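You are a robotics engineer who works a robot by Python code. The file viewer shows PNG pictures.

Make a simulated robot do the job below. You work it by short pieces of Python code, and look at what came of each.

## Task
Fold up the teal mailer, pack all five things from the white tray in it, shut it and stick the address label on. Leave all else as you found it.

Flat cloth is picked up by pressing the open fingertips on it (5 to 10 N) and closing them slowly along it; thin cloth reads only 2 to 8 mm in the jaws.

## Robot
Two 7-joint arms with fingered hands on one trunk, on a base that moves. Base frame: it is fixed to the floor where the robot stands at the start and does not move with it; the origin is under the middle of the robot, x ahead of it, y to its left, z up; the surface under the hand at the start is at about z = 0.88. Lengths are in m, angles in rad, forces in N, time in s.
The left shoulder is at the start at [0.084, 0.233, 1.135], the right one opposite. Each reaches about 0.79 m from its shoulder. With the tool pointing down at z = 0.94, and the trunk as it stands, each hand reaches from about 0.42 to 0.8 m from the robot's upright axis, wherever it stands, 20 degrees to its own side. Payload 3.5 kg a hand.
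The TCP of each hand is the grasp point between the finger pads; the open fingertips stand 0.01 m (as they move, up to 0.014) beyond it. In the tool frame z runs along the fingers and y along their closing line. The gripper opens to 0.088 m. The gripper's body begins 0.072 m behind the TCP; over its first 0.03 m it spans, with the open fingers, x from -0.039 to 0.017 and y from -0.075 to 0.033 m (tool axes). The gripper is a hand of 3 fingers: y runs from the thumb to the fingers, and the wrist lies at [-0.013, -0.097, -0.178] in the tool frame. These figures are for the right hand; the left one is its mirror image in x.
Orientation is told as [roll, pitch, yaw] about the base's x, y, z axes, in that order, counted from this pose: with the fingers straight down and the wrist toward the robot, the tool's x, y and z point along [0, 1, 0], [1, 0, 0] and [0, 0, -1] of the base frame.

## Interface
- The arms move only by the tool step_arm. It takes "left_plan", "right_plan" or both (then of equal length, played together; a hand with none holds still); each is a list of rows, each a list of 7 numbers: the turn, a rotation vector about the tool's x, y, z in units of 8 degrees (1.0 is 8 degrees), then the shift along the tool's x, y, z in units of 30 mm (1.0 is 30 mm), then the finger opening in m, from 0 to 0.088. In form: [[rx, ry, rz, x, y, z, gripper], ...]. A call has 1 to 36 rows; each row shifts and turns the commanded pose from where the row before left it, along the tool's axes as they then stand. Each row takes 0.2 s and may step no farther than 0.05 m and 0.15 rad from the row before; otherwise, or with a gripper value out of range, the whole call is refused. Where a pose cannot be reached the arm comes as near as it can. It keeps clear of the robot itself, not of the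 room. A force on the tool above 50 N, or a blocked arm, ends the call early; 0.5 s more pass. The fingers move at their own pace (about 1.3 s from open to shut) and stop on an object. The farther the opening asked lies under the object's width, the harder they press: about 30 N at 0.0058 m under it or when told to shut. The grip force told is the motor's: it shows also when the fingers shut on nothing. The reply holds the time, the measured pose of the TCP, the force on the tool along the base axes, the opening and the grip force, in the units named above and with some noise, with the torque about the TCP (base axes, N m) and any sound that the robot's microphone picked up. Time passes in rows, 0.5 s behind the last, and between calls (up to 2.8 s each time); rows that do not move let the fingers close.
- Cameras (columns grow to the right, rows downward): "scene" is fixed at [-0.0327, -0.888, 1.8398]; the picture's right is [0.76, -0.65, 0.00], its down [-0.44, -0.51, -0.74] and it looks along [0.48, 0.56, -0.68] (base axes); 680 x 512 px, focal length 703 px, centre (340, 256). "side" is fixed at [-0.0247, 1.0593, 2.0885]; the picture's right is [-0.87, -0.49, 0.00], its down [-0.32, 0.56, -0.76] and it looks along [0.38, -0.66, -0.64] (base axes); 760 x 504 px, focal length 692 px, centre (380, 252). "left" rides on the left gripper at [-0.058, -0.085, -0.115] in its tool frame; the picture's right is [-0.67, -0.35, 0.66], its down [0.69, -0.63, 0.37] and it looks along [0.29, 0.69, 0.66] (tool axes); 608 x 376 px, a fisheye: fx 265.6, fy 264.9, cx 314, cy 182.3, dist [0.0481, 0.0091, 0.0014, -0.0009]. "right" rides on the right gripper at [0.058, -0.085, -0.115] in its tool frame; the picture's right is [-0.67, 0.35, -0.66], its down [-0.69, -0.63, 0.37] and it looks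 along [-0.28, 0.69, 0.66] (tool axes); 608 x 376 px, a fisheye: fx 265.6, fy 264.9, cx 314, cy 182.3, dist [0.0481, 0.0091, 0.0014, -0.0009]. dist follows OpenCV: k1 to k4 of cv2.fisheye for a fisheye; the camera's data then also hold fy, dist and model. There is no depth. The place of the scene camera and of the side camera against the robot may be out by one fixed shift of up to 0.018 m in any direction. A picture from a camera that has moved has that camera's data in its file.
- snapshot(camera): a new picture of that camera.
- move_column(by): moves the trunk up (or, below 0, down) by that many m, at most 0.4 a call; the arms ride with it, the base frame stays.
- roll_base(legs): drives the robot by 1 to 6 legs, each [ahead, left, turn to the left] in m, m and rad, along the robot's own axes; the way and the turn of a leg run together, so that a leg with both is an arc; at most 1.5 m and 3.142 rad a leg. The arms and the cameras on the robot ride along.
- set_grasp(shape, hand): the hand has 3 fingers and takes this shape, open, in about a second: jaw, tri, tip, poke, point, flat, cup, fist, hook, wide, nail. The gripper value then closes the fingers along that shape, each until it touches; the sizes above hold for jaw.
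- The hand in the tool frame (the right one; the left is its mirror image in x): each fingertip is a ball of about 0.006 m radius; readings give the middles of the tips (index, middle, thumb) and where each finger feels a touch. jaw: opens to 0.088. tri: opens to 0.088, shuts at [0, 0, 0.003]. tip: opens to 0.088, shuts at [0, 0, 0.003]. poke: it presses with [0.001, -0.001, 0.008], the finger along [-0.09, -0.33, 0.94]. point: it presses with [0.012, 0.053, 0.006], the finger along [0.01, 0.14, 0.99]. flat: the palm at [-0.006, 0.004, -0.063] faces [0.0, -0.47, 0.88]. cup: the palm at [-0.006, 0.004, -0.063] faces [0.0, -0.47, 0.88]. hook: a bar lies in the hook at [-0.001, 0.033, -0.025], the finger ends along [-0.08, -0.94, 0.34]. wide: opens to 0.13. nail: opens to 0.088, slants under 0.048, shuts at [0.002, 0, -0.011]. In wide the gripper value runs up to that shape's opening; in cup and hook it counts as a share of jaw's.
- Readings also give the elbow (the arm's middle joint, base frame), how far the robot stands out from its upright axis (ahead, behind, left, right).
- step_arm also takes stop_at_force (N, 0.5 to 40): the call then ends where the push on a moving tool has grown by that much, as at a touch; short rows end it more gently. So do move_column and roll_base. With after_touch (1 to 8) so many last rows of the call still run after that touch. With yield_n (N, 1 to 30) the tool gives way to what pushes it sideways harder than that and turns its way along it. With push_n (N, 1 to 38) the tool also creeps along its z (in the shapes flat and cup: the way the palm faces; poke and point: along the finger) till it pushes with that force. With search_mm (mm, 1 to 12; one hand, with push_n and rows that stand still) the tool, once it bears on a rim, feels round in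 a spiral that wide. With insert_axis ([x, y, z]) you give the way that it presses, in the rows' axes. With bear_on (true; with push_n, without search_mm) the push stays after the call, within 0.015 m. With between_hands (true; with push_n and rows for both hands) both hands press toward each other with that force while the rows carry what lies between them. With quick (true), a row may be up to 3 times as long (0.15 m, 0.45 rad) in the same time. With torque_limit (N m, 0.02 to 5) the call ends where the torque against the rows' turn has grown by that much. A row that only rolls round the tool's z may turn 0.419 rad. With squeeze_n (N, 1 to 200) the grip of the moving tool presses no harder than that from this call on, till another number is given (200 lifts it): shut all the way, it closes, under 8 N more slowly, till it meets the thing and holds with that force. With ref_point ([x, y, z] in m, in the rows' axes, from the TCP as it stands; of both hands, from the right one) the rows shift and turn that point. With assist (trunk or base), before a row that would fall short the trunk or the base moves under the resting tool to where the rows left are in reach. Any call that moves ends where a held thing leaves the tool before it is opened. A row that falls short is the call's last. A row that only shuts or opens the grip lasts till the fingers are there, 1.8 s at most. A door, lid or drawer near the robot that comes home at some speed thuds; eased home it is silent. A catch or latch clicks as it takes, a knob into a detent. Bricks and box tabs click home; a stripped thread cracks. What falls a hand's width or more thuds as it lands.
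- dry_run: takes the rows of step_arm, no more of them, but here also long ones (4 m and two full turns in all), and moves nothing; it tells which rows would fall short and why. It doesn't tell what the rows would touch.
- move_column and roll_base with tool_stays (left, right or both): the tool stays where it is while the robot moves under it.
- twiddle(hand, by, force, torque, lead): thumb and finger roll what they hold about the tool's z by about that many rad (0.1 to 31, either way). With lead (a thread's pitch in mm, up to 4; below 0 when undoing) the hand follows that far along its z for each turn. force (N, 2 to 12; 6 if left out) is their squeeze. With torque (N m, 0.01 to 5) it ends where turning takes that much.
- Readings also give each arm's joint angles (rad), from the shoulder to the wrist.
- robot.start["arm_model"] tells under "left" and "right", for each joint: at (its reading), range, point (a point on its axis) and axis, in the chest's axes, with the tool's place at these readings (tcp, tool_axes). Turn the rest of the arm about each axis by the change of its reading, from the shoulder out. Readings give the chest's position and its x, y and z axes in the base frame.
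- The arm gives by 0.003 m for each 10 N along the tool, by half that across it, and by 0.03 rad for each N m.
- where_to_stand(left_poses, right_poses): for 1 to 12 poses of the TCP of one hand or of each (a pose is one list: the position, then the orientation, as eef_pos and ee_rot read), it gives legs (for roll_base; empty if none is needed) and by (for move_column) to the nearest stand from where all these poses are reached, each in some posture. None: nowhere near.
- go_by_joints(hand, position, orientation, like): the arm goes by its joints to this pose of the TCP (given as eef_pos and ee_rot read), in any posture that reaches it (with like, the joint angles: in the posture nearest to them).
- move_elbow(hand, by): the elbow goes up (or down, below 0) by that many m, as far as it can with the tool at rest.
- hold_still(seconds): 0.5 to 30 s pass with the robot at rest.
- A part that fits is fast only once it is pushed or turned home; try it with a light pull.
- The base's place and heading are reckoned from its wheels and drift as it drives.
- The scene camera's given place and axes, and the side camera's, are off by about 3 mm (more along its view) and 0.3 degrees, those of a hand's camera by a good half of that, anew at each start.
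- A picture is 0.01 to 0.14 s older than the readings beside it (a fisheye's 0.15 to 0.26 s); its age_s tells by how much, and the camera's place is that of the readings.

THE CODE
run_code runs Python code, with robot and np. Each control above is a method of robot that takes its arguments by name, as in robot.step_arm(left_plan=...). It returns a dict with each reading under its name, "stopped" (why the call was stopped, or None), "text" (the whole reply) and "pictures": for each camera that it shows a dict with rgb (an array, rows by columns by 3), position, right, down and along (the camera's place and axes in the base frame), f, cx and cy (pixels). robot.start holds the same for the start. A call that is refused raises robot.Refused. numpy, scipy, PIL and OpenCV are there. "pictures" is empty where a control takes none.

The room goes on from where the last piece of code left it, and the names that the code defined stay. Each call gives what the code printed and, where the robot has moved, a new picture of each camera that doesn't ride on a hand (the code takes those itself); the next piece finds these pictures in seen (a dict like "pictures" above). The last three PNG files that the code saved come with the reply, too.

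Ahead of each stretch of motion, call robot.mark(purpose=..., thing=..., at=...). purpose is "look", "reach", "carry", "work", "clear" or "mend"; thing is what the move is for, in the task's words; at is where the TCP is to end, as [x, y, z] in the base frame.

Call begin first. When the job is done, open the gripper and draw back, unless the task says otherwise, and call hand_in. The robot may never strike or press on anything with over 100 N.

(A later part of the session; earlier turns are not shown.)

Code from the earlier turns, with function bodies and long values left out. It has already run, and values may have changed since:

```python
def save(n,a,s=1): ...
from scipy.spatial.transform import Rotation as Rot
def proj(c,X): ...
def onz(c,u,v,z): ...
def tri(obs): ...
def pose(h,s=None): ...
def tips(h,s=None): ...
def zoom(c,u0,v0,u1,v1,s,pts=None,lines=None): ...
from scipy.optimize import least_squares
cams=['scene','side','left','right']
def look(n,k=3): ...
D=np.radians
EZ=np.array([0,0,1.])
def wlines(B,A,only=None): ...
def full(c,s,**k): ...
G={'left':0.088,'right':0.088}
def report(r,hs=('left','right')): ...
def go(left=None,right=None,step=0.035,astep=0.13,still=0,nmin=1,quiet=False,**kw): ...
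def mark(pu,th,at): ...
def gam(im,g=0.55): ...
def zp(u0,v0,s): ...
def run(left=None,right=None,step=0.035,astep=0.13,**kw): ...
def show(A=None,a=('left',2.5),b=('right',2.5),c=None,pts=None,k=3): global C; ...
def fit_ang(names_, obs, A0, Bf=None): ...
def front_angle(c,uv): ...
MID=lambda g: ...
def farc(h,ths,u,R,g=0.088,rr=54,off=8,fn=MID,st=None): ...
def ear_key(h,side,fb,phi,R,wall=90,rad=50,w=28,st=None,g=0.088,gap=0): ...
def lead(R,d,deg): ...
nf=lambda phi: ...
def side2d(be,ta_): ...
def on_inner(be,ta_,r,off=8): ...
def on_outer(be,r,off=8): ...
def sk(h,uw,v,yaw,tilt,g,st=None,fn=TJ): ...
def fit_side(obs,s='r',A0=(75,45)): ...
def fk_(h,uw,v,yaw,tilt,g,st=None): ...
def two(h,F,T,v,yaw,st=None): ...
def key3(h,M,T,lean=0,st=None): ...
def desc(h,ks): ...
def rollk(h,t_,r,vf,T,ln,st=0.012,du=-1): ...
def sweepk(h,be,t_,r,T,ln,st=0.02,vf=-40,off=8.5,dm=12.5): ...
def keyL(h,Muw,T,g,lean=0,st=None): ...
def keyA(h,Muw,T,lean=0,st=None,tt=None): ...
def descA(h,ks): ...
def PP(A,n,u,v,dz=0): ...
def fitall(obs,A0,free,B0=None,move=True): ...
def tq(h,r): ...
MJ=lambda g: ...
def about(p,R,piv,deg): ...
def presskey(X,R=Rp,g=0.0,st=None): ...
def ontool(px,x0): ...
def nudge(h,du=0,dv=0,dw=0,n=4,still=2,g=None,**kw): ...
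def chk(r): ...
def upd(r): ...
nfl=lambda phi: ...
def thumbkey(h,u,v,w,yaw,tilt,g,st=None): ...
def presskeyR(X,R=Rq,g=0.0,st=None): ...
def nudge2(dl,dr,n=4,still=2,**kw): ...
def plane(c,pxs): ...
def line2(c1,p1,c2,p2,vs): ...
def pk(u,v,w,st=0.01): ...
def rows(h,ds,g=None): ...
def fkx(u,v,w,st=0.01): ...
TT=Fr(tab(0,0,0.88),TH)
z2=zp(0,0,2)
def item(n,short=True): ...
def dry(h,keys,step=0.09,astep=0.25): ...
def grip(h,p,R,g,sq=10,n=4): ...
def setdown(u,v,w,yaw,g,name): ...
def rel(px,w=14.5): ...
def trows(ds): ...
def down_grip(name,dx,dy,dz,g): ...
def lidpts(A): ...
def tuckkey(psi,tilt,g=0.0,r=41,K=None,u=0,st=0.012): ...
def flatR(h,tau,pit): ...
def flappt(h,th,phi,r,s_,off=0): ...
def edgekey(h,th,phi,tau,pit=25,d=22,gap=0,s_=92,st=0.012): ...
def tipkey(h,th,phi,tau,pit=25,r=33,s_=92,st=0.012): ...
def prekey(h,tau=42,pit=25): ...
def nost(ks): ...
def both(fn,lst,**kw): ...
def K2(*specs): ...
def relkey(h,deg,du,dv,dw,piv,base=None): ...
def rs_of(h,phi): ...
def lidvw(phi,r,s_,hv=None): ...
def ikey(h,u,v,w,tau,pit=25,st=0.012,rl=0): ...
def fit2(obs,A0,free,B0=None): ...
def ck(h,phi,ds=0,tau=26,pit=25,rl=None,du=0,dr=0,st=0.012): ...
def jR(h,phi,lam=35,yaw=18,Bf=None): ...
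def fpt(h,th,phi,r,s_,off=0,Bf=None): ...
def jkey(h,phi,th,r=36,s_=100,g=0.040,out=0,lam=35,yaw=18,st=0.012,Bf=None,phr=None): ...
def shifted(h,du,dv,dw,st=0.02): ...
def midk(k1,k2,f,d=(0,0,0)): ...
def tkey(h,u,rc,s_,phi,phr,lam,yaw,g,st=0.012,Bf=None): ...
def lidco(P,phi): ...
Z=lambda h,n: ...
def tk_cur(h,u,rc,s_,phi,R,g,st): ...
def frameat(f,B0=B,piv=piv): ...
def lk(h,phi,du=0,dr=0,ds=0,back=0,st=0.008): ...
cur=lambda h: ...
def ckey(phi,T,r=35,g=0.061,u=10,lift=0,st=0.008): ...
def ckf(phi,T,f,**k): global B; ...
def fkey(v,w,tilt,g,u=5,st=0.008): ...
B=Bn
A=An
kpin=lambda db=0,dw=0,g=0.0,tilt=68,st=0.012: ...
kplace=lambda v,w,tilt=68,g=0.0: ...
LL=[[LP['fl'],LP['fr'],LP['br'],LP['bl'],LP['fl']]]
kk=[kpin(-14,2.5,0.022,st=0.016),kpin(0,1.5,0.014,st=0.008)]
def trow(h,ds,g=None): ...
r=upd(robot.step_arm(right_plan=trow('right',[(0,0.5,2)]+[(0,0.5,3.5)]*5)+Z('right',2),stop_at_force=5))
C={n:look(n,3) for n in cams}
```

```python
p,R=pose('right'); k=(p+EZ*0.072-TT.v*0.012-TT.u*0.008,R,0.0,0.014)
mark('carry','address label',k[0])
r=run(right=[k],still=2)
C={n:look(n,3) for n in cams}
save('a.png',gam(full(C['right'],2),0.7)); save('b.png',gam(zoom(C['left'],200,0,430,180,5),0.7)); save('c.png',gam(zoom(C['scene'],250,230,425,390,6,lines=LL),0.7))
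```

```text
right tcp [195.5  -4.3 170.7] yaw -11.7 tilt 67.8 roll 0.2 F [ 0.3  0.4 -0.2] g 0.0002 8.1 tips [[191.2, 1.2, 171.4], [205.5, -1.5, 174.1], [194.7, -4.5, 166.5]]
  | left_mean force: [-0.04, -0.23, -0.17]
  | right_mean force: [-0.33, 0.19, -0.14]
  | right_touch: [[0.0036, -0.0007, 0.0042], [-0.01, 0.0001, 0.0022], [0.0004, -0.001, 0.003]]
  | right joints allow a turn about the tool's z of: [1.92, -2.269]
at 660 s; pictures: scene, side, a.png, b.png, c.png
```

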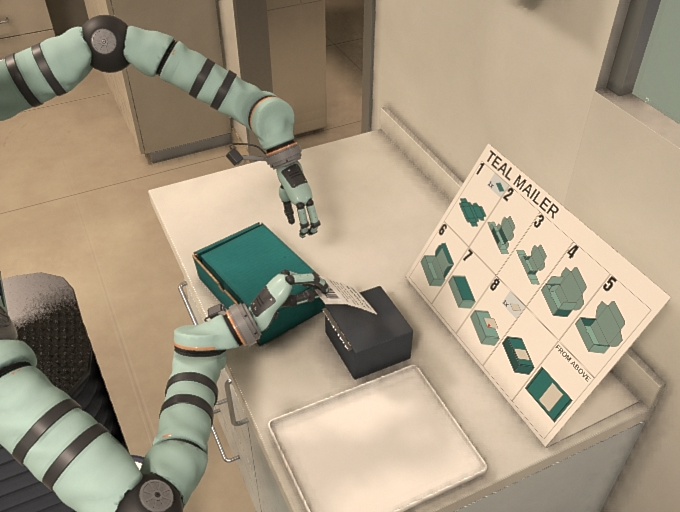

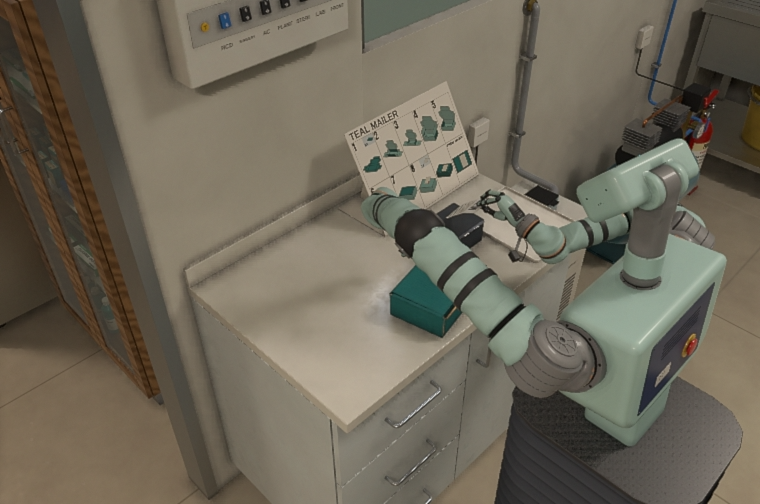

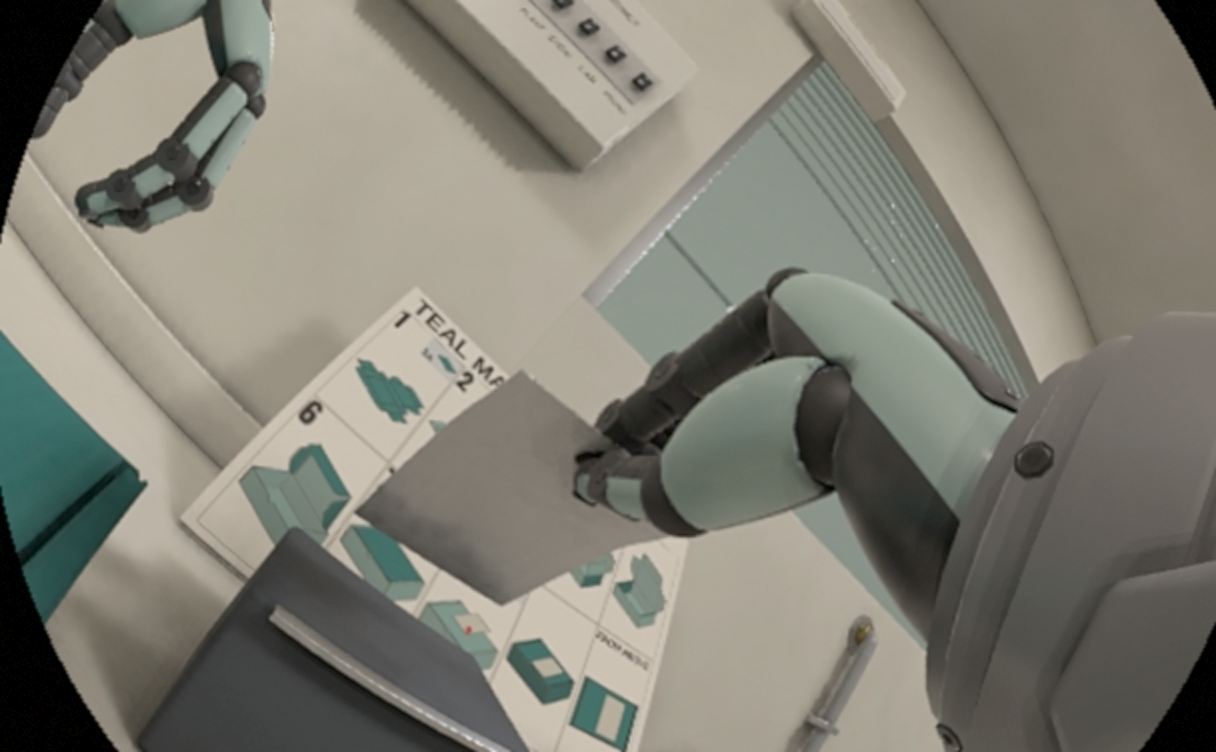

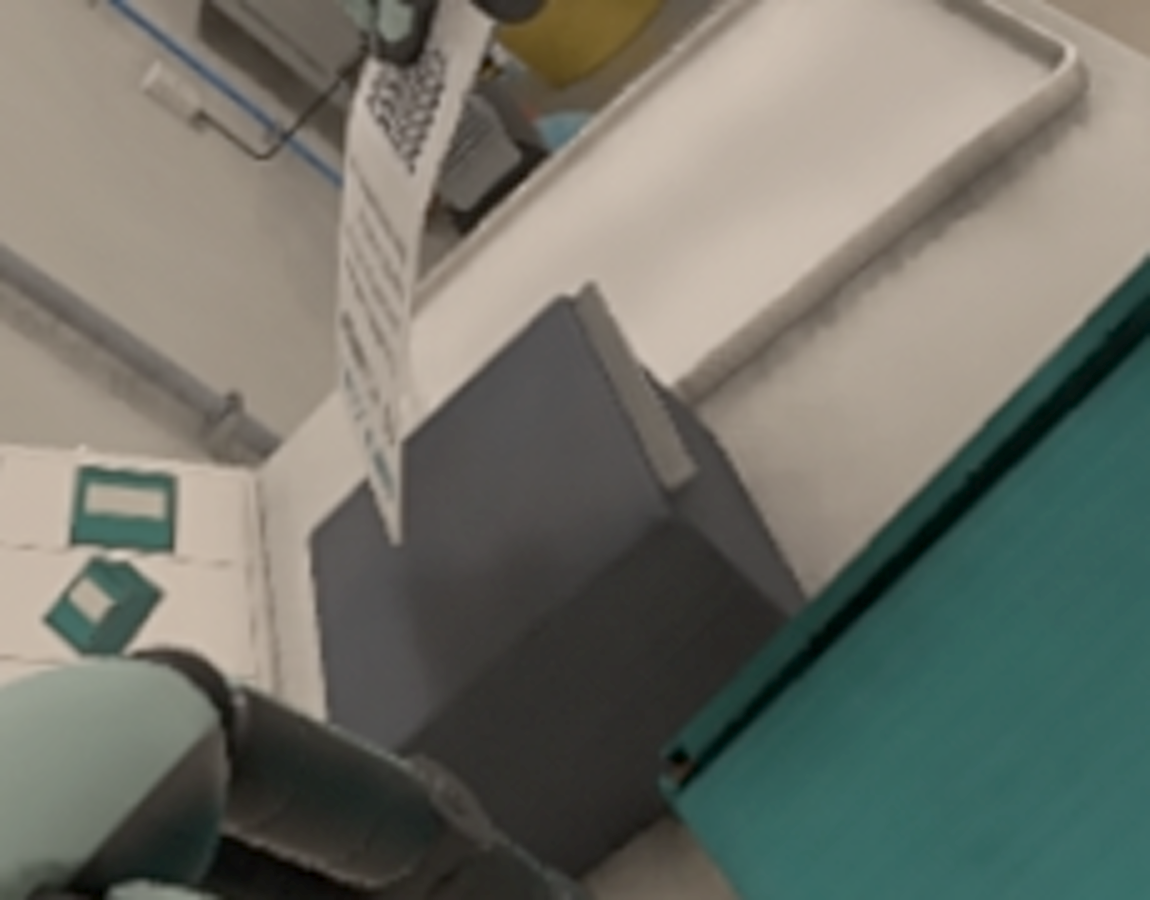

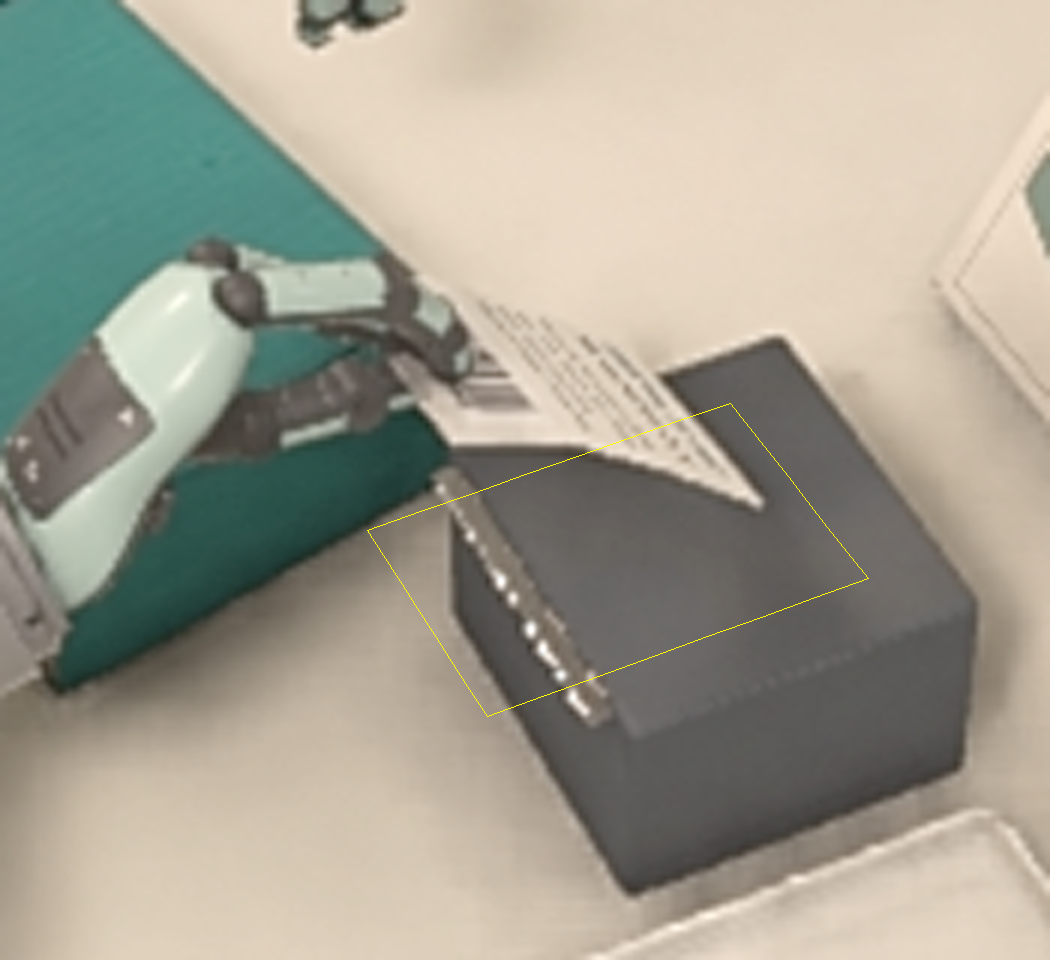

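```python
zl=zp(200,0,5); zc=zp(250,230,6)
def T3(o):
    X=tri(o); X=X[0] if isinstance(X,tuple) else X
    print([(proj(c,X)-[u,v]).round(1).tolist() for c,u,v in o],end=' '); return X
p,R=pose('right')
far={'l':T3([(C['right'],*z2(357,512)),(C['left'],*zl(397,547))]),'r':T3([(C['right'],*z2(502,604)),(C['scene'],*zc(765,508)),(C['left'],*zl(338,368))])}
print()
FT={k:R.T@(X-p) for k,X in far.items()}
for k,X in far.items(): print(k,TT.inv(X).round(1),(FT[k]*1000).round(1))
print(TT.inv(p),np.linalg.norm(far['l']-far['r']))
d=TT.inv(far['r'])-TT.inv(far['l']); print('edge yaw',np.degrees(np.arctan2(d[1],d[0])),'roll',np.degrees(np.arctan2(d[2],d[0])))
```

```text
[[-1.2, 0.5], [-0.7, -0.7]] [[3.9, 3.0], [-1.4, -1.3], [-0.8, 2.6]] 
l [560.4 231.2 107.2] [ 38.1 -29.   97.1]
r [638.3 236.2 113.2] [-39.8 -21.7  98.7]
[599.331  152.6978 170.7   ] 0.07829647234198135
edge yaw 3.6496443470038744 roll 4.422742323703879
at 660 s; pictures: none, as the robot has not moved
```

```python
Rp=B.R(-1.5,68,0); Rp=Rot.from_rotvec(B.v*D(2)).as_matrix()@Rp
fm=(FT['l']+FT['r'])/2
khov=(B.p(0,60,82)-Rp@fm,Rp,0.0)
print([B.inv(khov[0]+Rp@FT[k]).round(1) for k in 'lr'],B.inv(khov[0]))
kr=[midk(cur('right'),khov,0.55,(0,-3,8)),khov]
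mark('carry','address label',khov[0])
r=run(right=kr,step=0.028,still=3)
C={n:look(n,3) for n in cams}; TG=[[B.p(a,b,70.5) for a,b in ((-38,-55),(38,-55),(38,60),(-38,60),(-38,-55))]]+wlines(B,A,only=['L'])
save('a.png',gam(full(C['right'],2,lines=TG),0.7)); save('b.png',gam(full(C['left'],2,lines=TG),0.7)); save('c.png',gam(zoom(C['scene'],180,200,340,350,6.5,lines=TG),0.7))
```

```text
[array([-39.1,  58.9,  80.3]), array([39.1, 61.1, 83.7])] [ -0.8717 -21.2031 142.2611]
right tcp [ -0.7 -22.4 144. ] yaw -5.9 tilt 67.8 roll 4.8 F [-0.   0.2  0.1] g 0.0002 7.8 tips [[-5.9, -17.8, 144.8], [7.6, -18.1, 146.7], [-1.6, -22.7, 139.8]]
  | left_mean force: [0.04, -0.02, 0.08]
  | right_mean force: [-0.13, 0.15, 0.35]
  | right_touch: [[0.005, -0.0006, 0.0035], [-0.0087, 0.0, 0.002], [-0.0001, -0.0014, 0.0033]]
  | right joints allow a turn about the tool's z of: [1.222, -2.967]
at 663 s; pictures: scene, side, a.png, b.png, c.png
```

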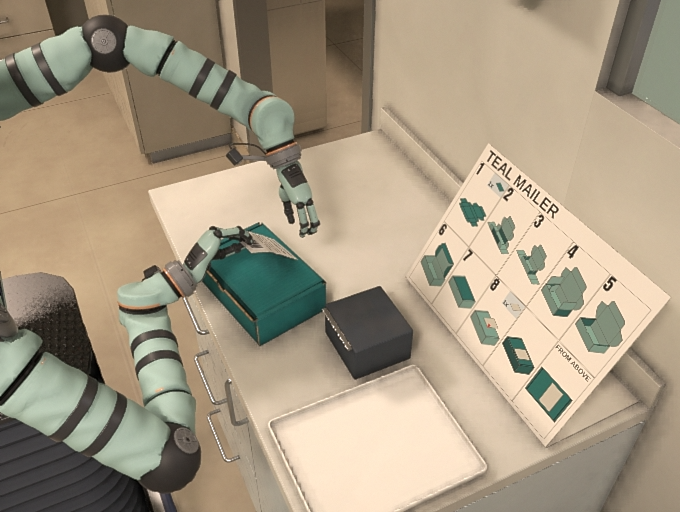

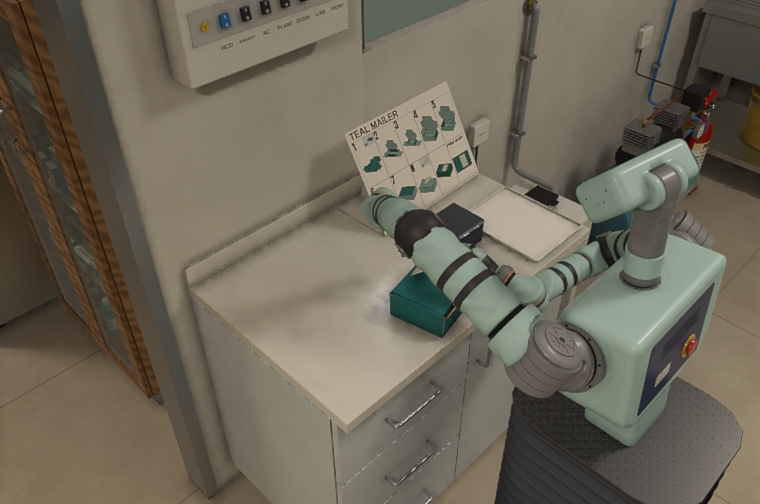

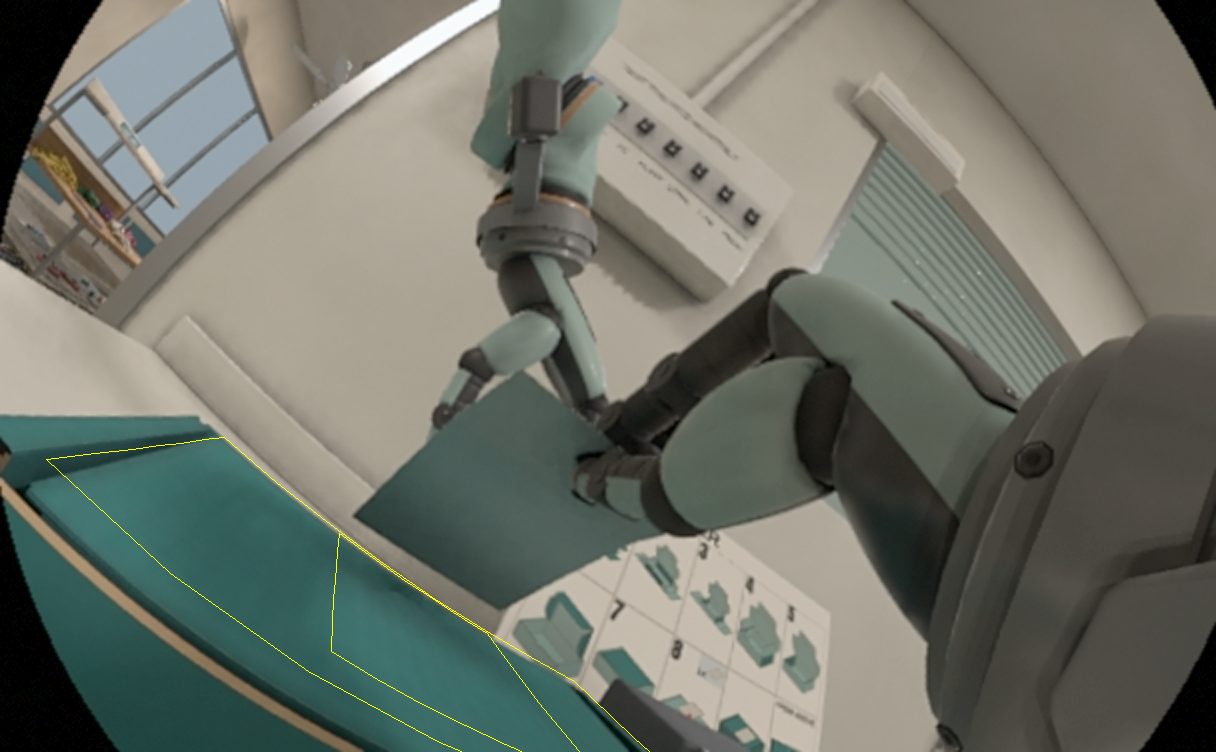

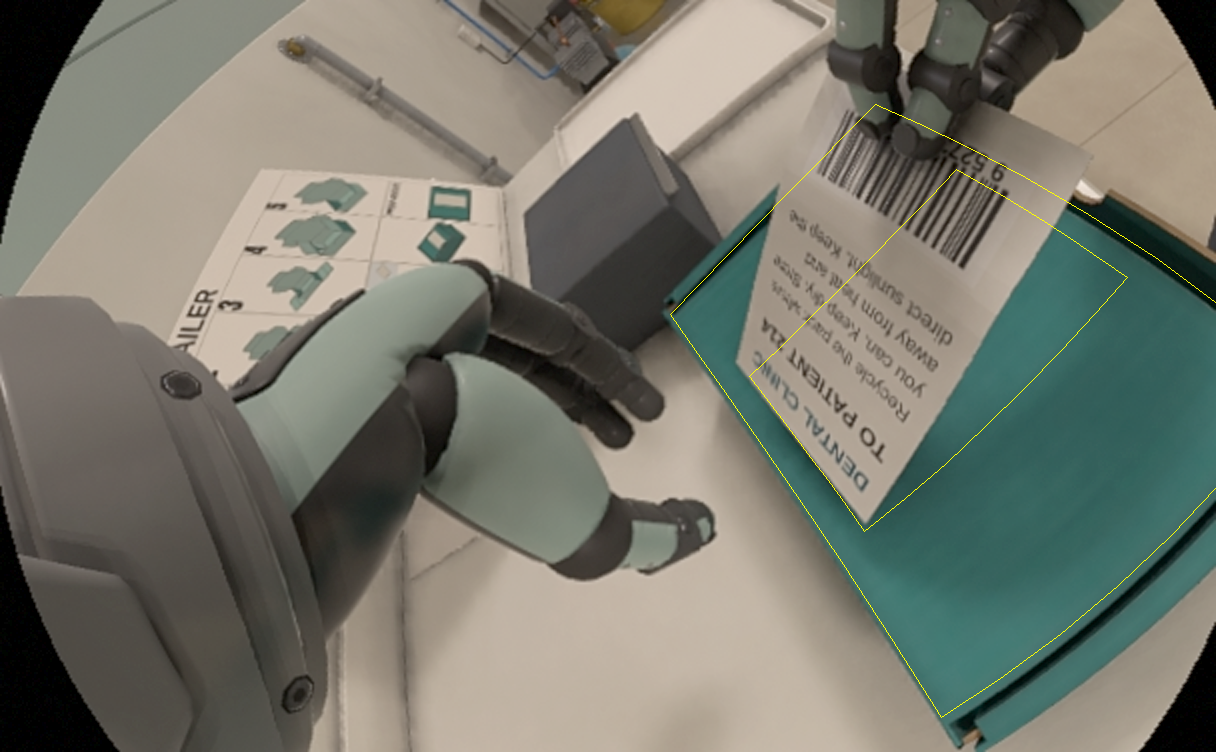

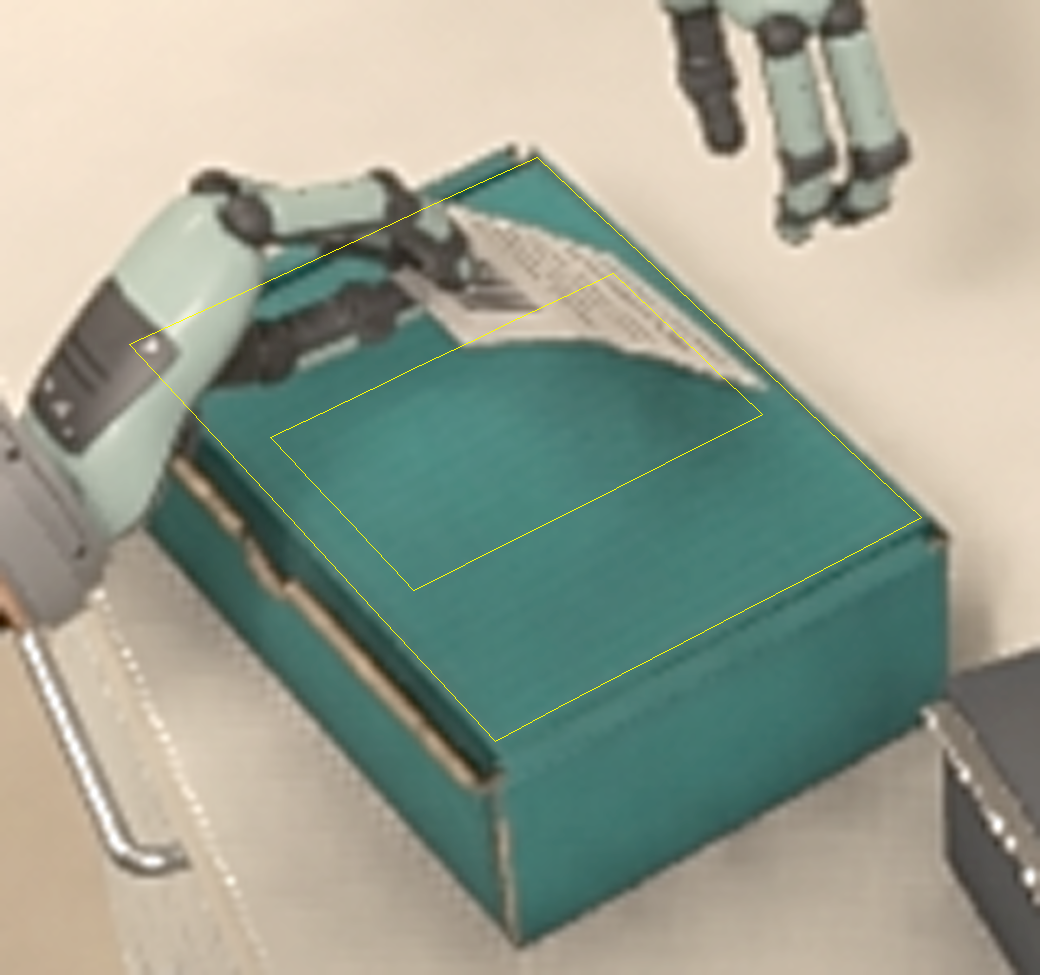

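```python
zc=zp(180,200,6.5)
Q={'far l':[(C['left'],*z2(867,522)),(C['right'],*z2(354,515))],'far r':[(C['left'],*z2(736,362)),(C['right'],*z2(500,608)),(C['scene'],*zc(768,390))],
'near l':[(C['left'],*z2(1093,157)),(C['right'],*z2(522,371))],'near r':[(C['left'],*z2(831,72)),(C['scene'],*zc(462,347))],
'lid bl':[(C['left'],*z2(946,718)),(C['scene'],*zc(535,152)),(C['right'],*z2(217,432))],'lid br':[(C['left'],*z2(670,312)),(C['scene'],*zc(925,520)),(C['right'],*z2(580,685))]}
for k,o in Q.items(): print(k,B.inv(T3(o)).round(1))
for z in (0.946,0.9505): print('lid fr',B.inv(onz(C['scene'],*zc(492,760),z)),'lid fl',B.inv(onz(C['right'],*z2(29,487),z)))
```

```text
[[-0.5, -0.8], [-0.7, -0.3]] far l [-38.4  56.   80.3]
[[-1.4, 1.7], [1.2, 2.3], [-0.8, -0.7]] far r [38.6 60.4 81.7]
[[-0.5, -0.8], [-0.7, -0.0]] near l [-38.2 -36.  143.8]
[[3.0, -1.6], [1.2, -0.2]] near r [ 36.9 -29.2 144.8]
[[0.0, 2.3], [-0.4, 0.3], [1.4, 0.9]] lid bl [-99.7  71.8  68.8]
[[-0.5, -0.7], [-0.1, 0.5], [-1.0, -0.7]] lid br [99.8 71.4 68.8]
lid fr [100.1098 -69.6489  66.    ] lid fl [-95.4683 -71.4782  66.    ]
lid fr [103.8364 -71.5944  70.5   ] lid fl [-91.9247 -80.6776  70.5   ]
at 663 s; pictures: none, as the robot has not moved
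```

```python
for uv in ((867,522),(736,362)): print(B.inv(onz(C['left'],*z2(*uv),0.961)).round(1))
def lab(x):
    u0,v0,w0,yaw,roll,L,dw=x; R=Rot.from_euler('zy',[yaw,roll],degrees=True).as_matrix()
    c=np.array([u0,v0,w0]); return {'far l':c+R@[-38,0,0],'far r':c+R@[38,0,0],'near l':c+R@[-38,-L,dw],'near r':c+R@[38,-L,dw]}
def res(x):
    P=lab(x); return np.concatenate([(proj(c,B.p(*P[k]))-[u,v])*(0.4 if (k=='near r' and c is C['left']) else 1) for k in P for c,u,v in Q[k]])
so=least_squares(res,[0,58,81,1,0,91,63]); print(so.x.round(1),so.fun.round(1))
```

```text
[-39.2  55.9  81. ]
[39.3 58.9 81. ]
[-1.  57.5 81.6  2.2 -2.4 91.6 63.6] [-0.   0.  -1.4 -0.5 -0.1  1.   1.2  0.6 -2.  -1.5 -1.5 -0.1 -0.8  0.3  1.6 -3.4 -0.3 -0. ]
at 663 s; pictures: none, as the robot has not moved
```

```python
p,R=pose('right'); pv=B.p(-1,57.5,81.6); p1,R1=about(p,R,pv,-2.0); p1=p1+B.u*0.0013+B.v*0.001
R1=Rot.from_rotvec(B.v*D(1.2)).as_matrix()@R1
t=B.inv(p1); print(t)
u1=t[0]
kr=[(B.p(u1,t[1],138),R1,0.0,0.008),(B.p(u1,t[1],132),R1,0.0,0.006),(B.p(u1+0.3,58.5-88.3,120),R1,0.0,0.01),(B.p(u1+0.6,58.5-95.3,104),R1,0.0,0.01),(B.p(u1+0.8,58.5-99.3,89),R1,0.0,0.008)]
RP=B.R(-90,3,0)
kl=[(B.p(0,80,122),RP,0.03,0.004),(B.p(0,40,98),RP,0.03,0.014)]
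mark('carry','address label',kr[-1][0])
r=run(kl,kr,step=0.02,still=2); print(tq('right',r))
C={n:look(n,3) for n in cams}; TG=[[B.p(a,b,w_) for a,b,w_ in ((-38,-56.5,67),(38,-56.5,67),(38,58.5,70),(-38,58.5,70),(-38,-56.5,67))]]
save('a.png',gam(full(C['right'],2,lines=TG),0.7)); save('b.png',gam(full(C['left'],2,lines=TG),0.7)); save('c.png',gam(zoom(C['scene'],180,200,340,350,6.5,lines=TG),0.7))
```

```text
[ -2.2291 -21.3492 144.    ]
left tcp [ 0.1 42.5 98.1] yaw -90.1 tilt 3.0 roll 0.0 F [ 0.2  0.1 -0.5] g 0.0293 0.0 tips [[20.8, 37.5, 94.7], [21.4, 52.0, 94.6], [-21.7, 41.6, 95.0]]
right tcp [ -1.4 -39.7  89.9] yaw -11.2 tilt 67.4 roll 8.2 F [0.4 0.3 0.4] g 0.0002 8.2 tips [[-6.1, -36.5, 90.8], [7.1, -35.7, 92.3], [-1.7, -40.2, 83.2]]
  | left_mean force: [0.13, 0.02, 0.01]
  | right_mean force: [-0.1, -0.1, 0.01]
  | right_touch: [[0.0043, -0.0026, 0.0027], [-0.009, -0.0002, 0.0029], [0.0004, -0.0007, 0.0018]]
  | left joints allow a turn about the tool's z of: [1.047, -0.873]
  | right joints allow a turn about the tool's z of: [1.222, -2.967]
(array([ 0.1, -0.1,  0. ]), array([0.01, 0.03, 0.  ]))
at 666 s; pictures: scene, side, a.png, b.png, c.png
```

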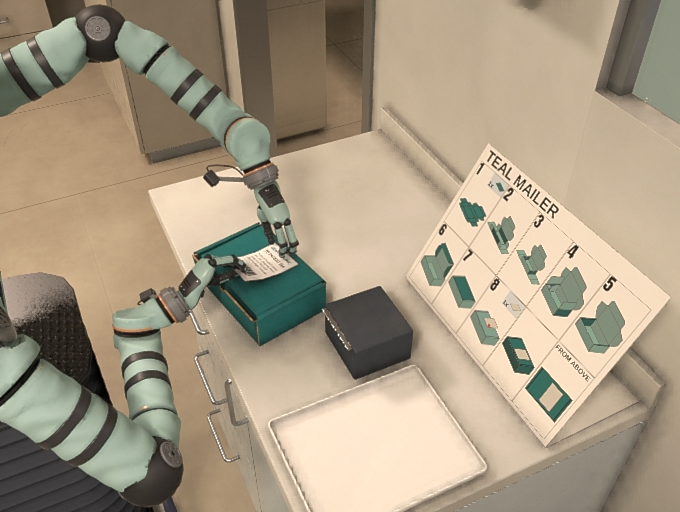

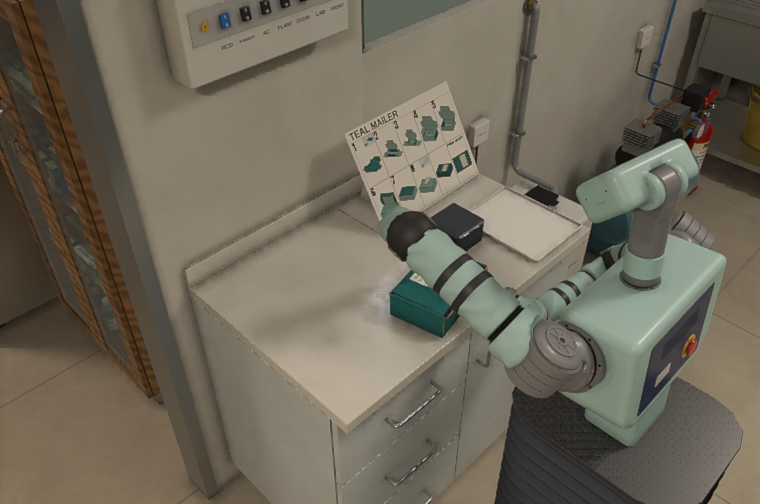

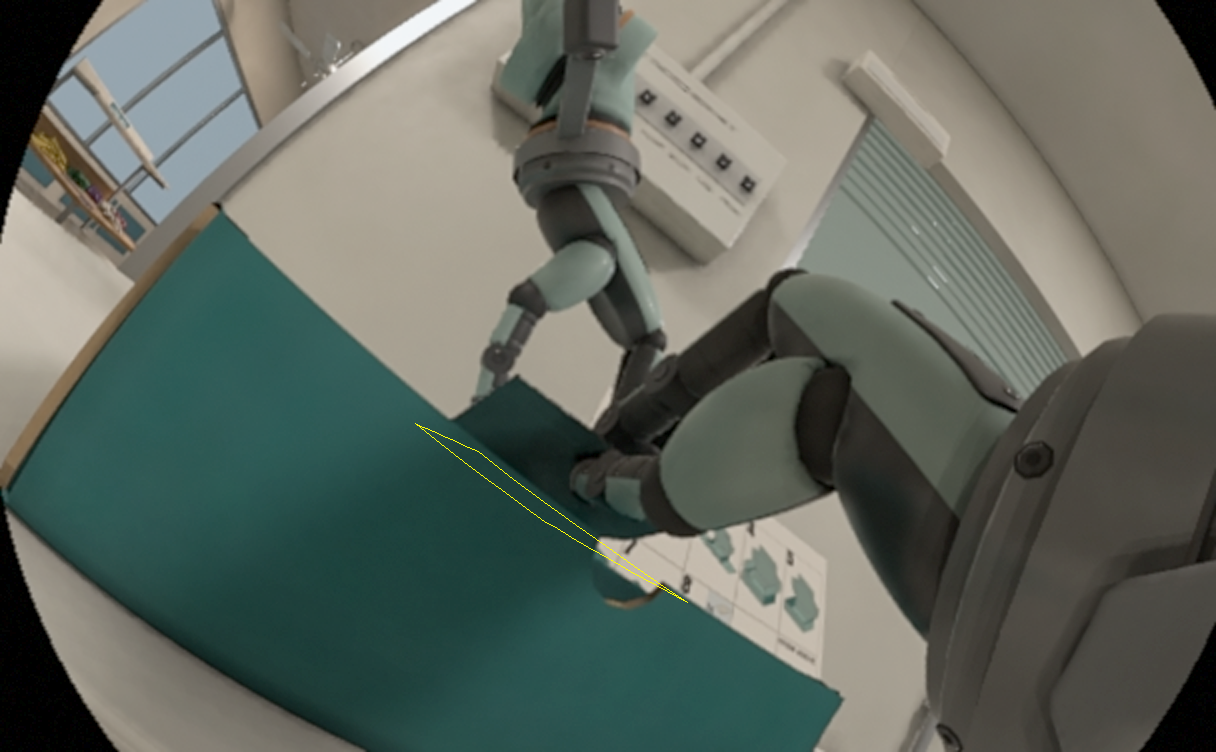

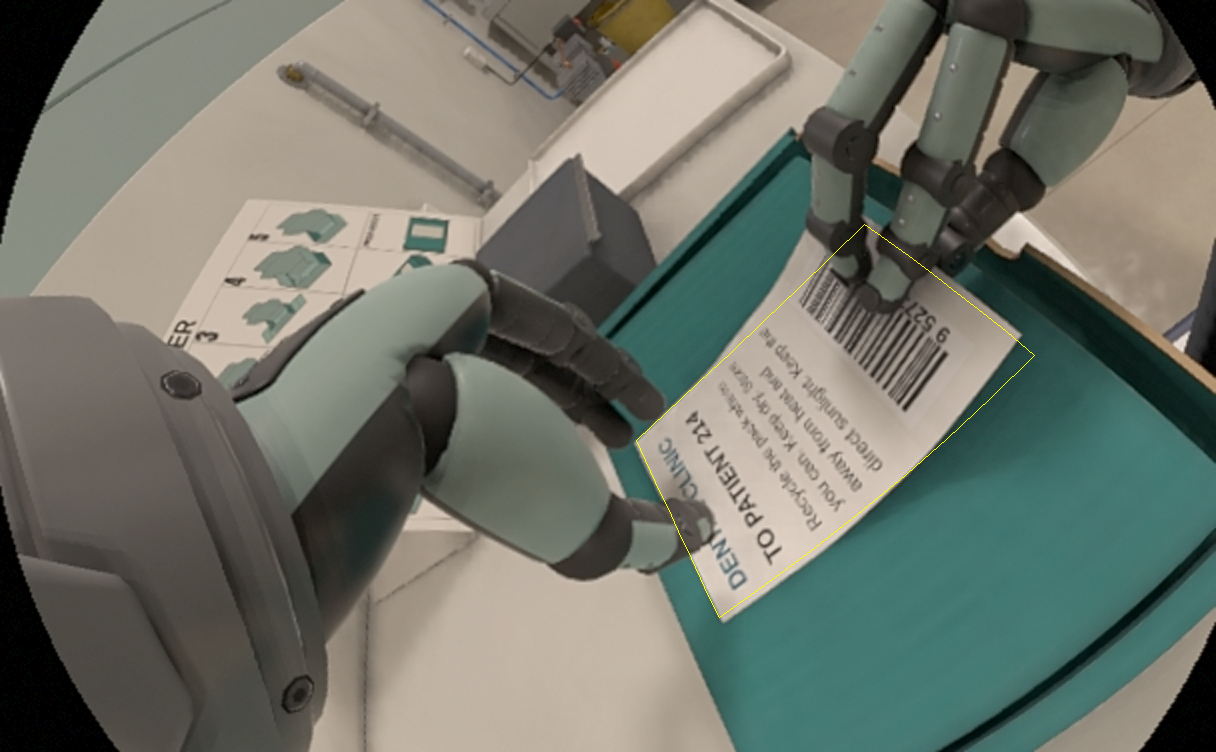

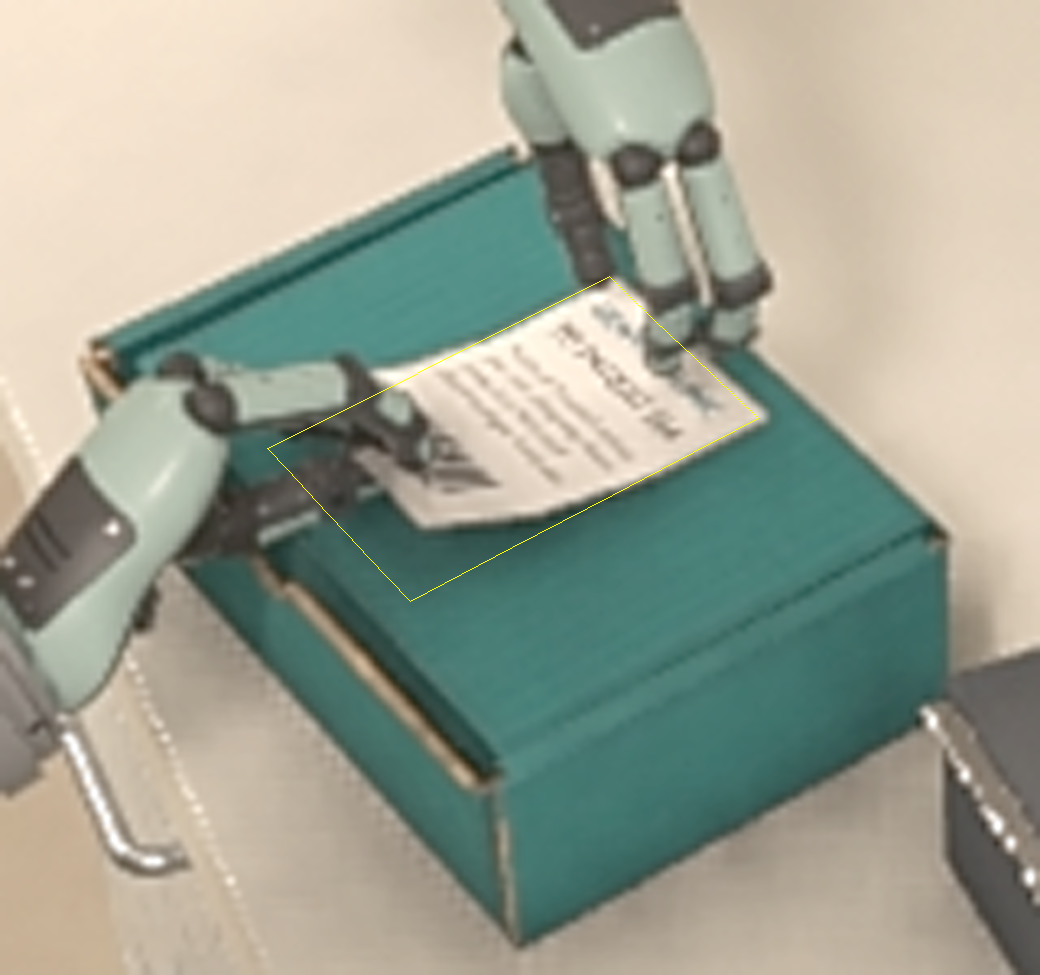

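```python
import inspect
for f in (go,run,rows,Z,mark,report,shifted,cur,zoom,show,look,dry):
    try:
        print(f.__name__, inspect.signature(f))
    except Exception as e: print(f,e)
print(G)
for h in ('left','right'):
    p,R=pose(h); print(h, B.inv(p), [np.round(B.inv(t),1) for t in tips(h)])
C={n:look(n,3) for n in cams}
show(A,a=zoom(C['scene'],180,200,340,350,6.5), b=full(C['left']) if False else C['left']['rgb'], c=C['right']['rgb']) if False else None
print(type(C['scene']), cams)
```

```text
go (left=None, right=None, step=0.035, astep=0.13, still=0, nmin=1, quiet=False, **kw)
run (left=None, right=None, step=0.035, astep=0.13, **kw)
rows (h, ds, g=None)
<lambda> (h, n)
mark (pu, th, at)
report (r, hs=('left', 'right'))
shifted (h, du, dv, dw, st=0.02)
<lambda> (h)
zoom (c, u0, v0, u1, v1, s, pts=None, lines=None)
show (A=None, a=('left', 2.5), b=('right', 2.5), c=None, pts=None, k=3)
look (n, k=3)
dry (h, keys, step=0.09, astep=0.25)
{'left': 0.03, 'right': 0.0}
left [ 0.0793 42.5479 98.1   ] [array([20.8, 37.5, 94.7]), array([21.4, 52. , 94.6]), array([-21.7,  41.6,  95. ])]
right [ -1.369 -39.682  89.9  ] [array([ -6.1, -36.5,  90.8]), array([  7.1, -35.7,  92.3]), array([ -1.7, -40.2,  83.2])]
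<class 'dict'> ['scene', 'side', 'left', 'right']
at 666 s; pictures: none, as the robot has not moved
```

```python
import inspect
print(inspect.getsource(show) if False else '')
try:
    z=zoom(C['scene'],180,200,340,350,6.5)
    print(type(z))
except Exception as e: print(e)
print(type(TG), np.array(TG,dtype=object).shape if not isinstance(TG,dict) else TG.keys())
show(A,c=(180,200,340,350,6.5)) if False else None
save('a.png',zoom(C['scene'],180,200,340,350,6.5)) if False else None
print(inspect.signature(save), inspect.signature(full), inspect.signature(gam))
```

```text
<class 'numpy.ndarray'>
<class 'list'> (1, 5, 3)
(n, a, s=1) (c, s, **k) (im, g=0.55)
at 666 s; pictures: none, as the robot has not moved
```

```python
save('a.png',zoom(C['scene'],180,200,340,350,6.5,lines=TG))
save('b.png',full(C['left'],2))
save('c.png',full(C['right'],2))
```

```text
at 666 s; pictures: a.png, b.png, c.png
```

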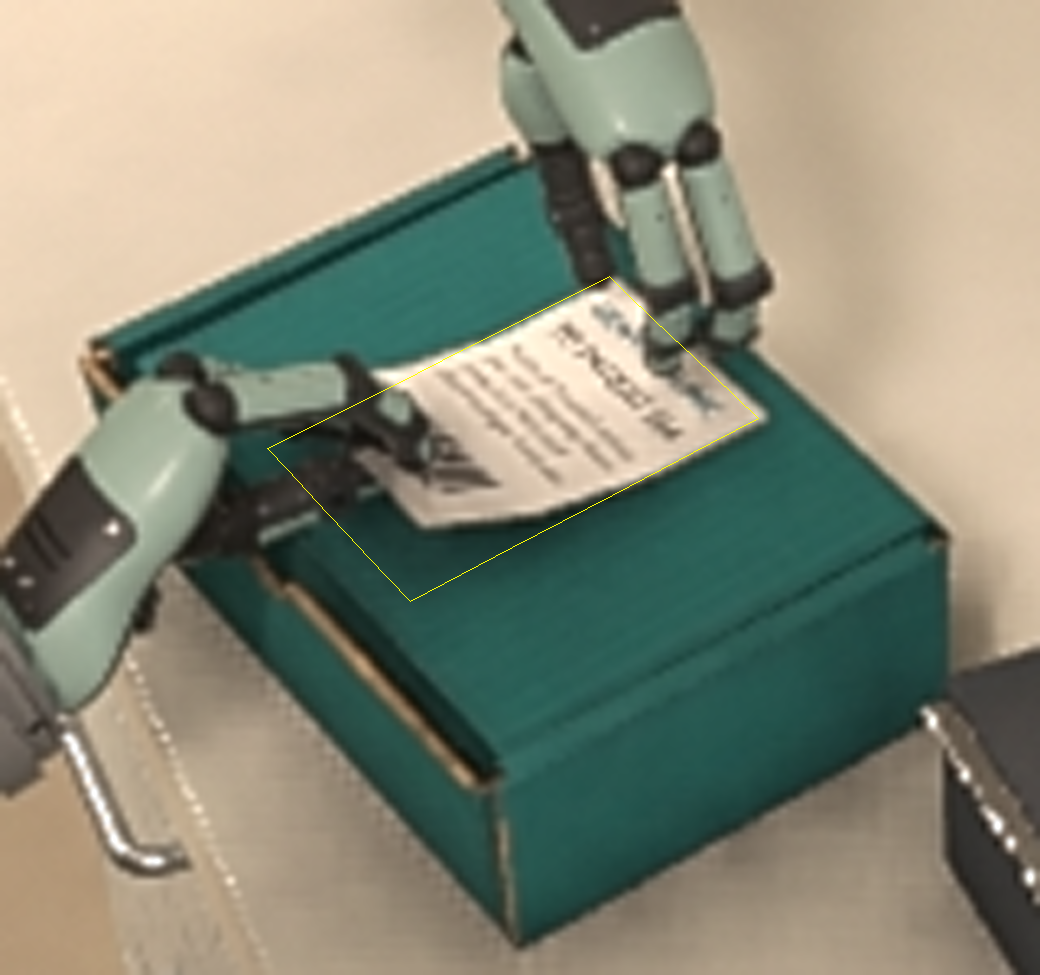

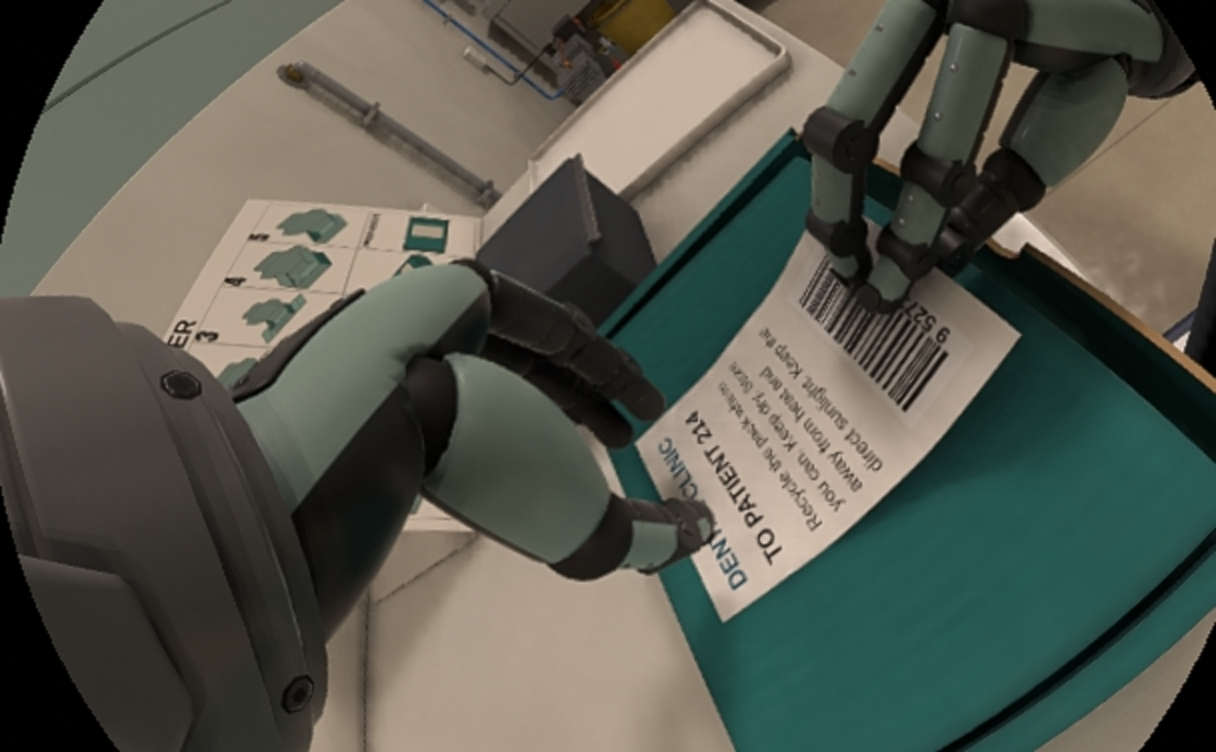

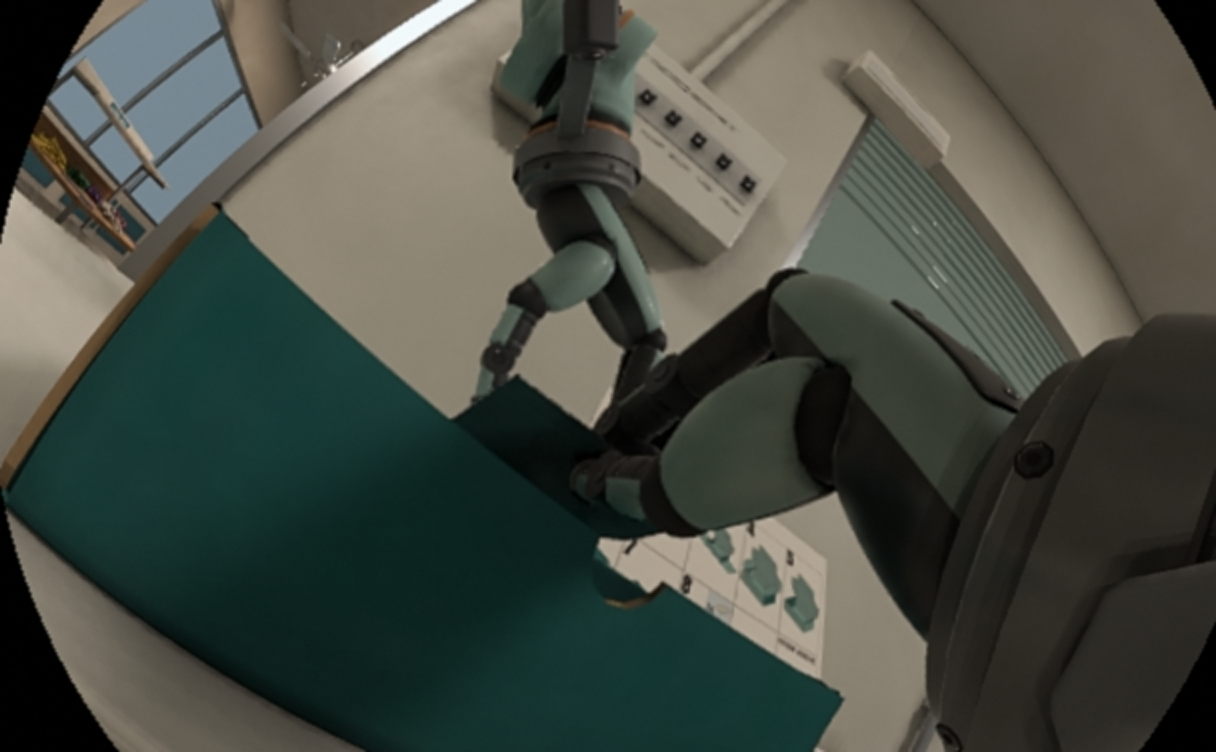

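```python
mark('work','address label',B.p(0,42.5,78))
r=go(left=[(B.p(0,42.5,75),RP,0.03,0.005)],stop_at_force=4)
print(r['stopped']); report(r)
print(B.inv(pose('left')[0]), [np.round(B.inv(t),1) for t in tips('left')])
C={n:look(n,3) for n in cams}
save('a.png',zoom(C['scene'],180,200,340,350,6.5,lines=TG))
save('b.png',full(C['left'],2))
```

```text
STOPPED: stopped in row 6 (left hand): the force on the tool changed by as much as was asked; the commanded pose now lies on the row's line, as far along as the tool got
left tcp [ 0.7 42.3 78.1] yaw -89.6 tilt 2.8 roll 0.0 F [-0.1 -0.6  0.7] g 0.0301 0.0 tips [[21.4, 37.4, 74.6], [21.9, 52.0, 74.5], [-21.1, 41.1, 75.0]]
  | left_touch: [-, -, [-0.0032, -0.0251, 0.0104]]
  | right_touch: [[0.0048, -0.0008, 0.0029], [-0.0089, 0.0005, 0.0021], [0.0005, -0.001, 0.0009]]
  | left joints allow a turn about the tool's z of: [1.047, -1.047]
  | stopped in row 6 (left hand): the force on the tool changed by as much as was asked; the commanded pose now lies on the row's line, as far along as the tool got
stopped in row 6 (left hand): the force on the tool changed by as much as was asked; the commanded pose now lies on the row's line, as far along as the tool got
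STOPPED: stopped in row 6 (left hand): the force on the tool changed by as much as was asked; the commanded pose now lies on the row's line, as far along as the tool got
left tcp [ 0.7 42.3 78.1] yaw -89.6 tilt 2.8 roll 0.0 F [-0.1 -0.6  0.7] g 0.0301 0.0 tips [[21.4, 37.4, 74.6], [21.9, 52.0, 74.5], [-21.1, 41.1, 75.0]]
right tcp [ -1.4 -39.5  89.8] yaw -11.2 tilt 67.4 roll 8.2 F [0.7 0.3 0.2] g 0.0002 7.3 tips [[-6.1, -36.3, 90.7], [7.1, -35.5, 92.2], [-1.7, -40.0, 83.1]]
  | left_touch: [-, -, [-0.0032, -0.0251, 0.0104]]
  | right_touch: [[0.0048, -0.0008, 0.0029], [-0.0089, 0.0005, 0.0021], [0.0005, -0.001, 0.0009]]
  | left joints allow a turn about the tool's z of: [1.047, -1.047]
  | stopped in row 6 (left hand): the force on the tool changed by as much as was asked; the commanded pose now lies on the row's line, as far along as the tool got
[ 0.6998 42.2929 78.1   ] [array([21.4, 37.4, 74.6]), array([21.9, 52. , 74.5]), array([-21.1,  41.1,  75. ])]
at 668 s; pictures: scene, side, a.png, b.png
```

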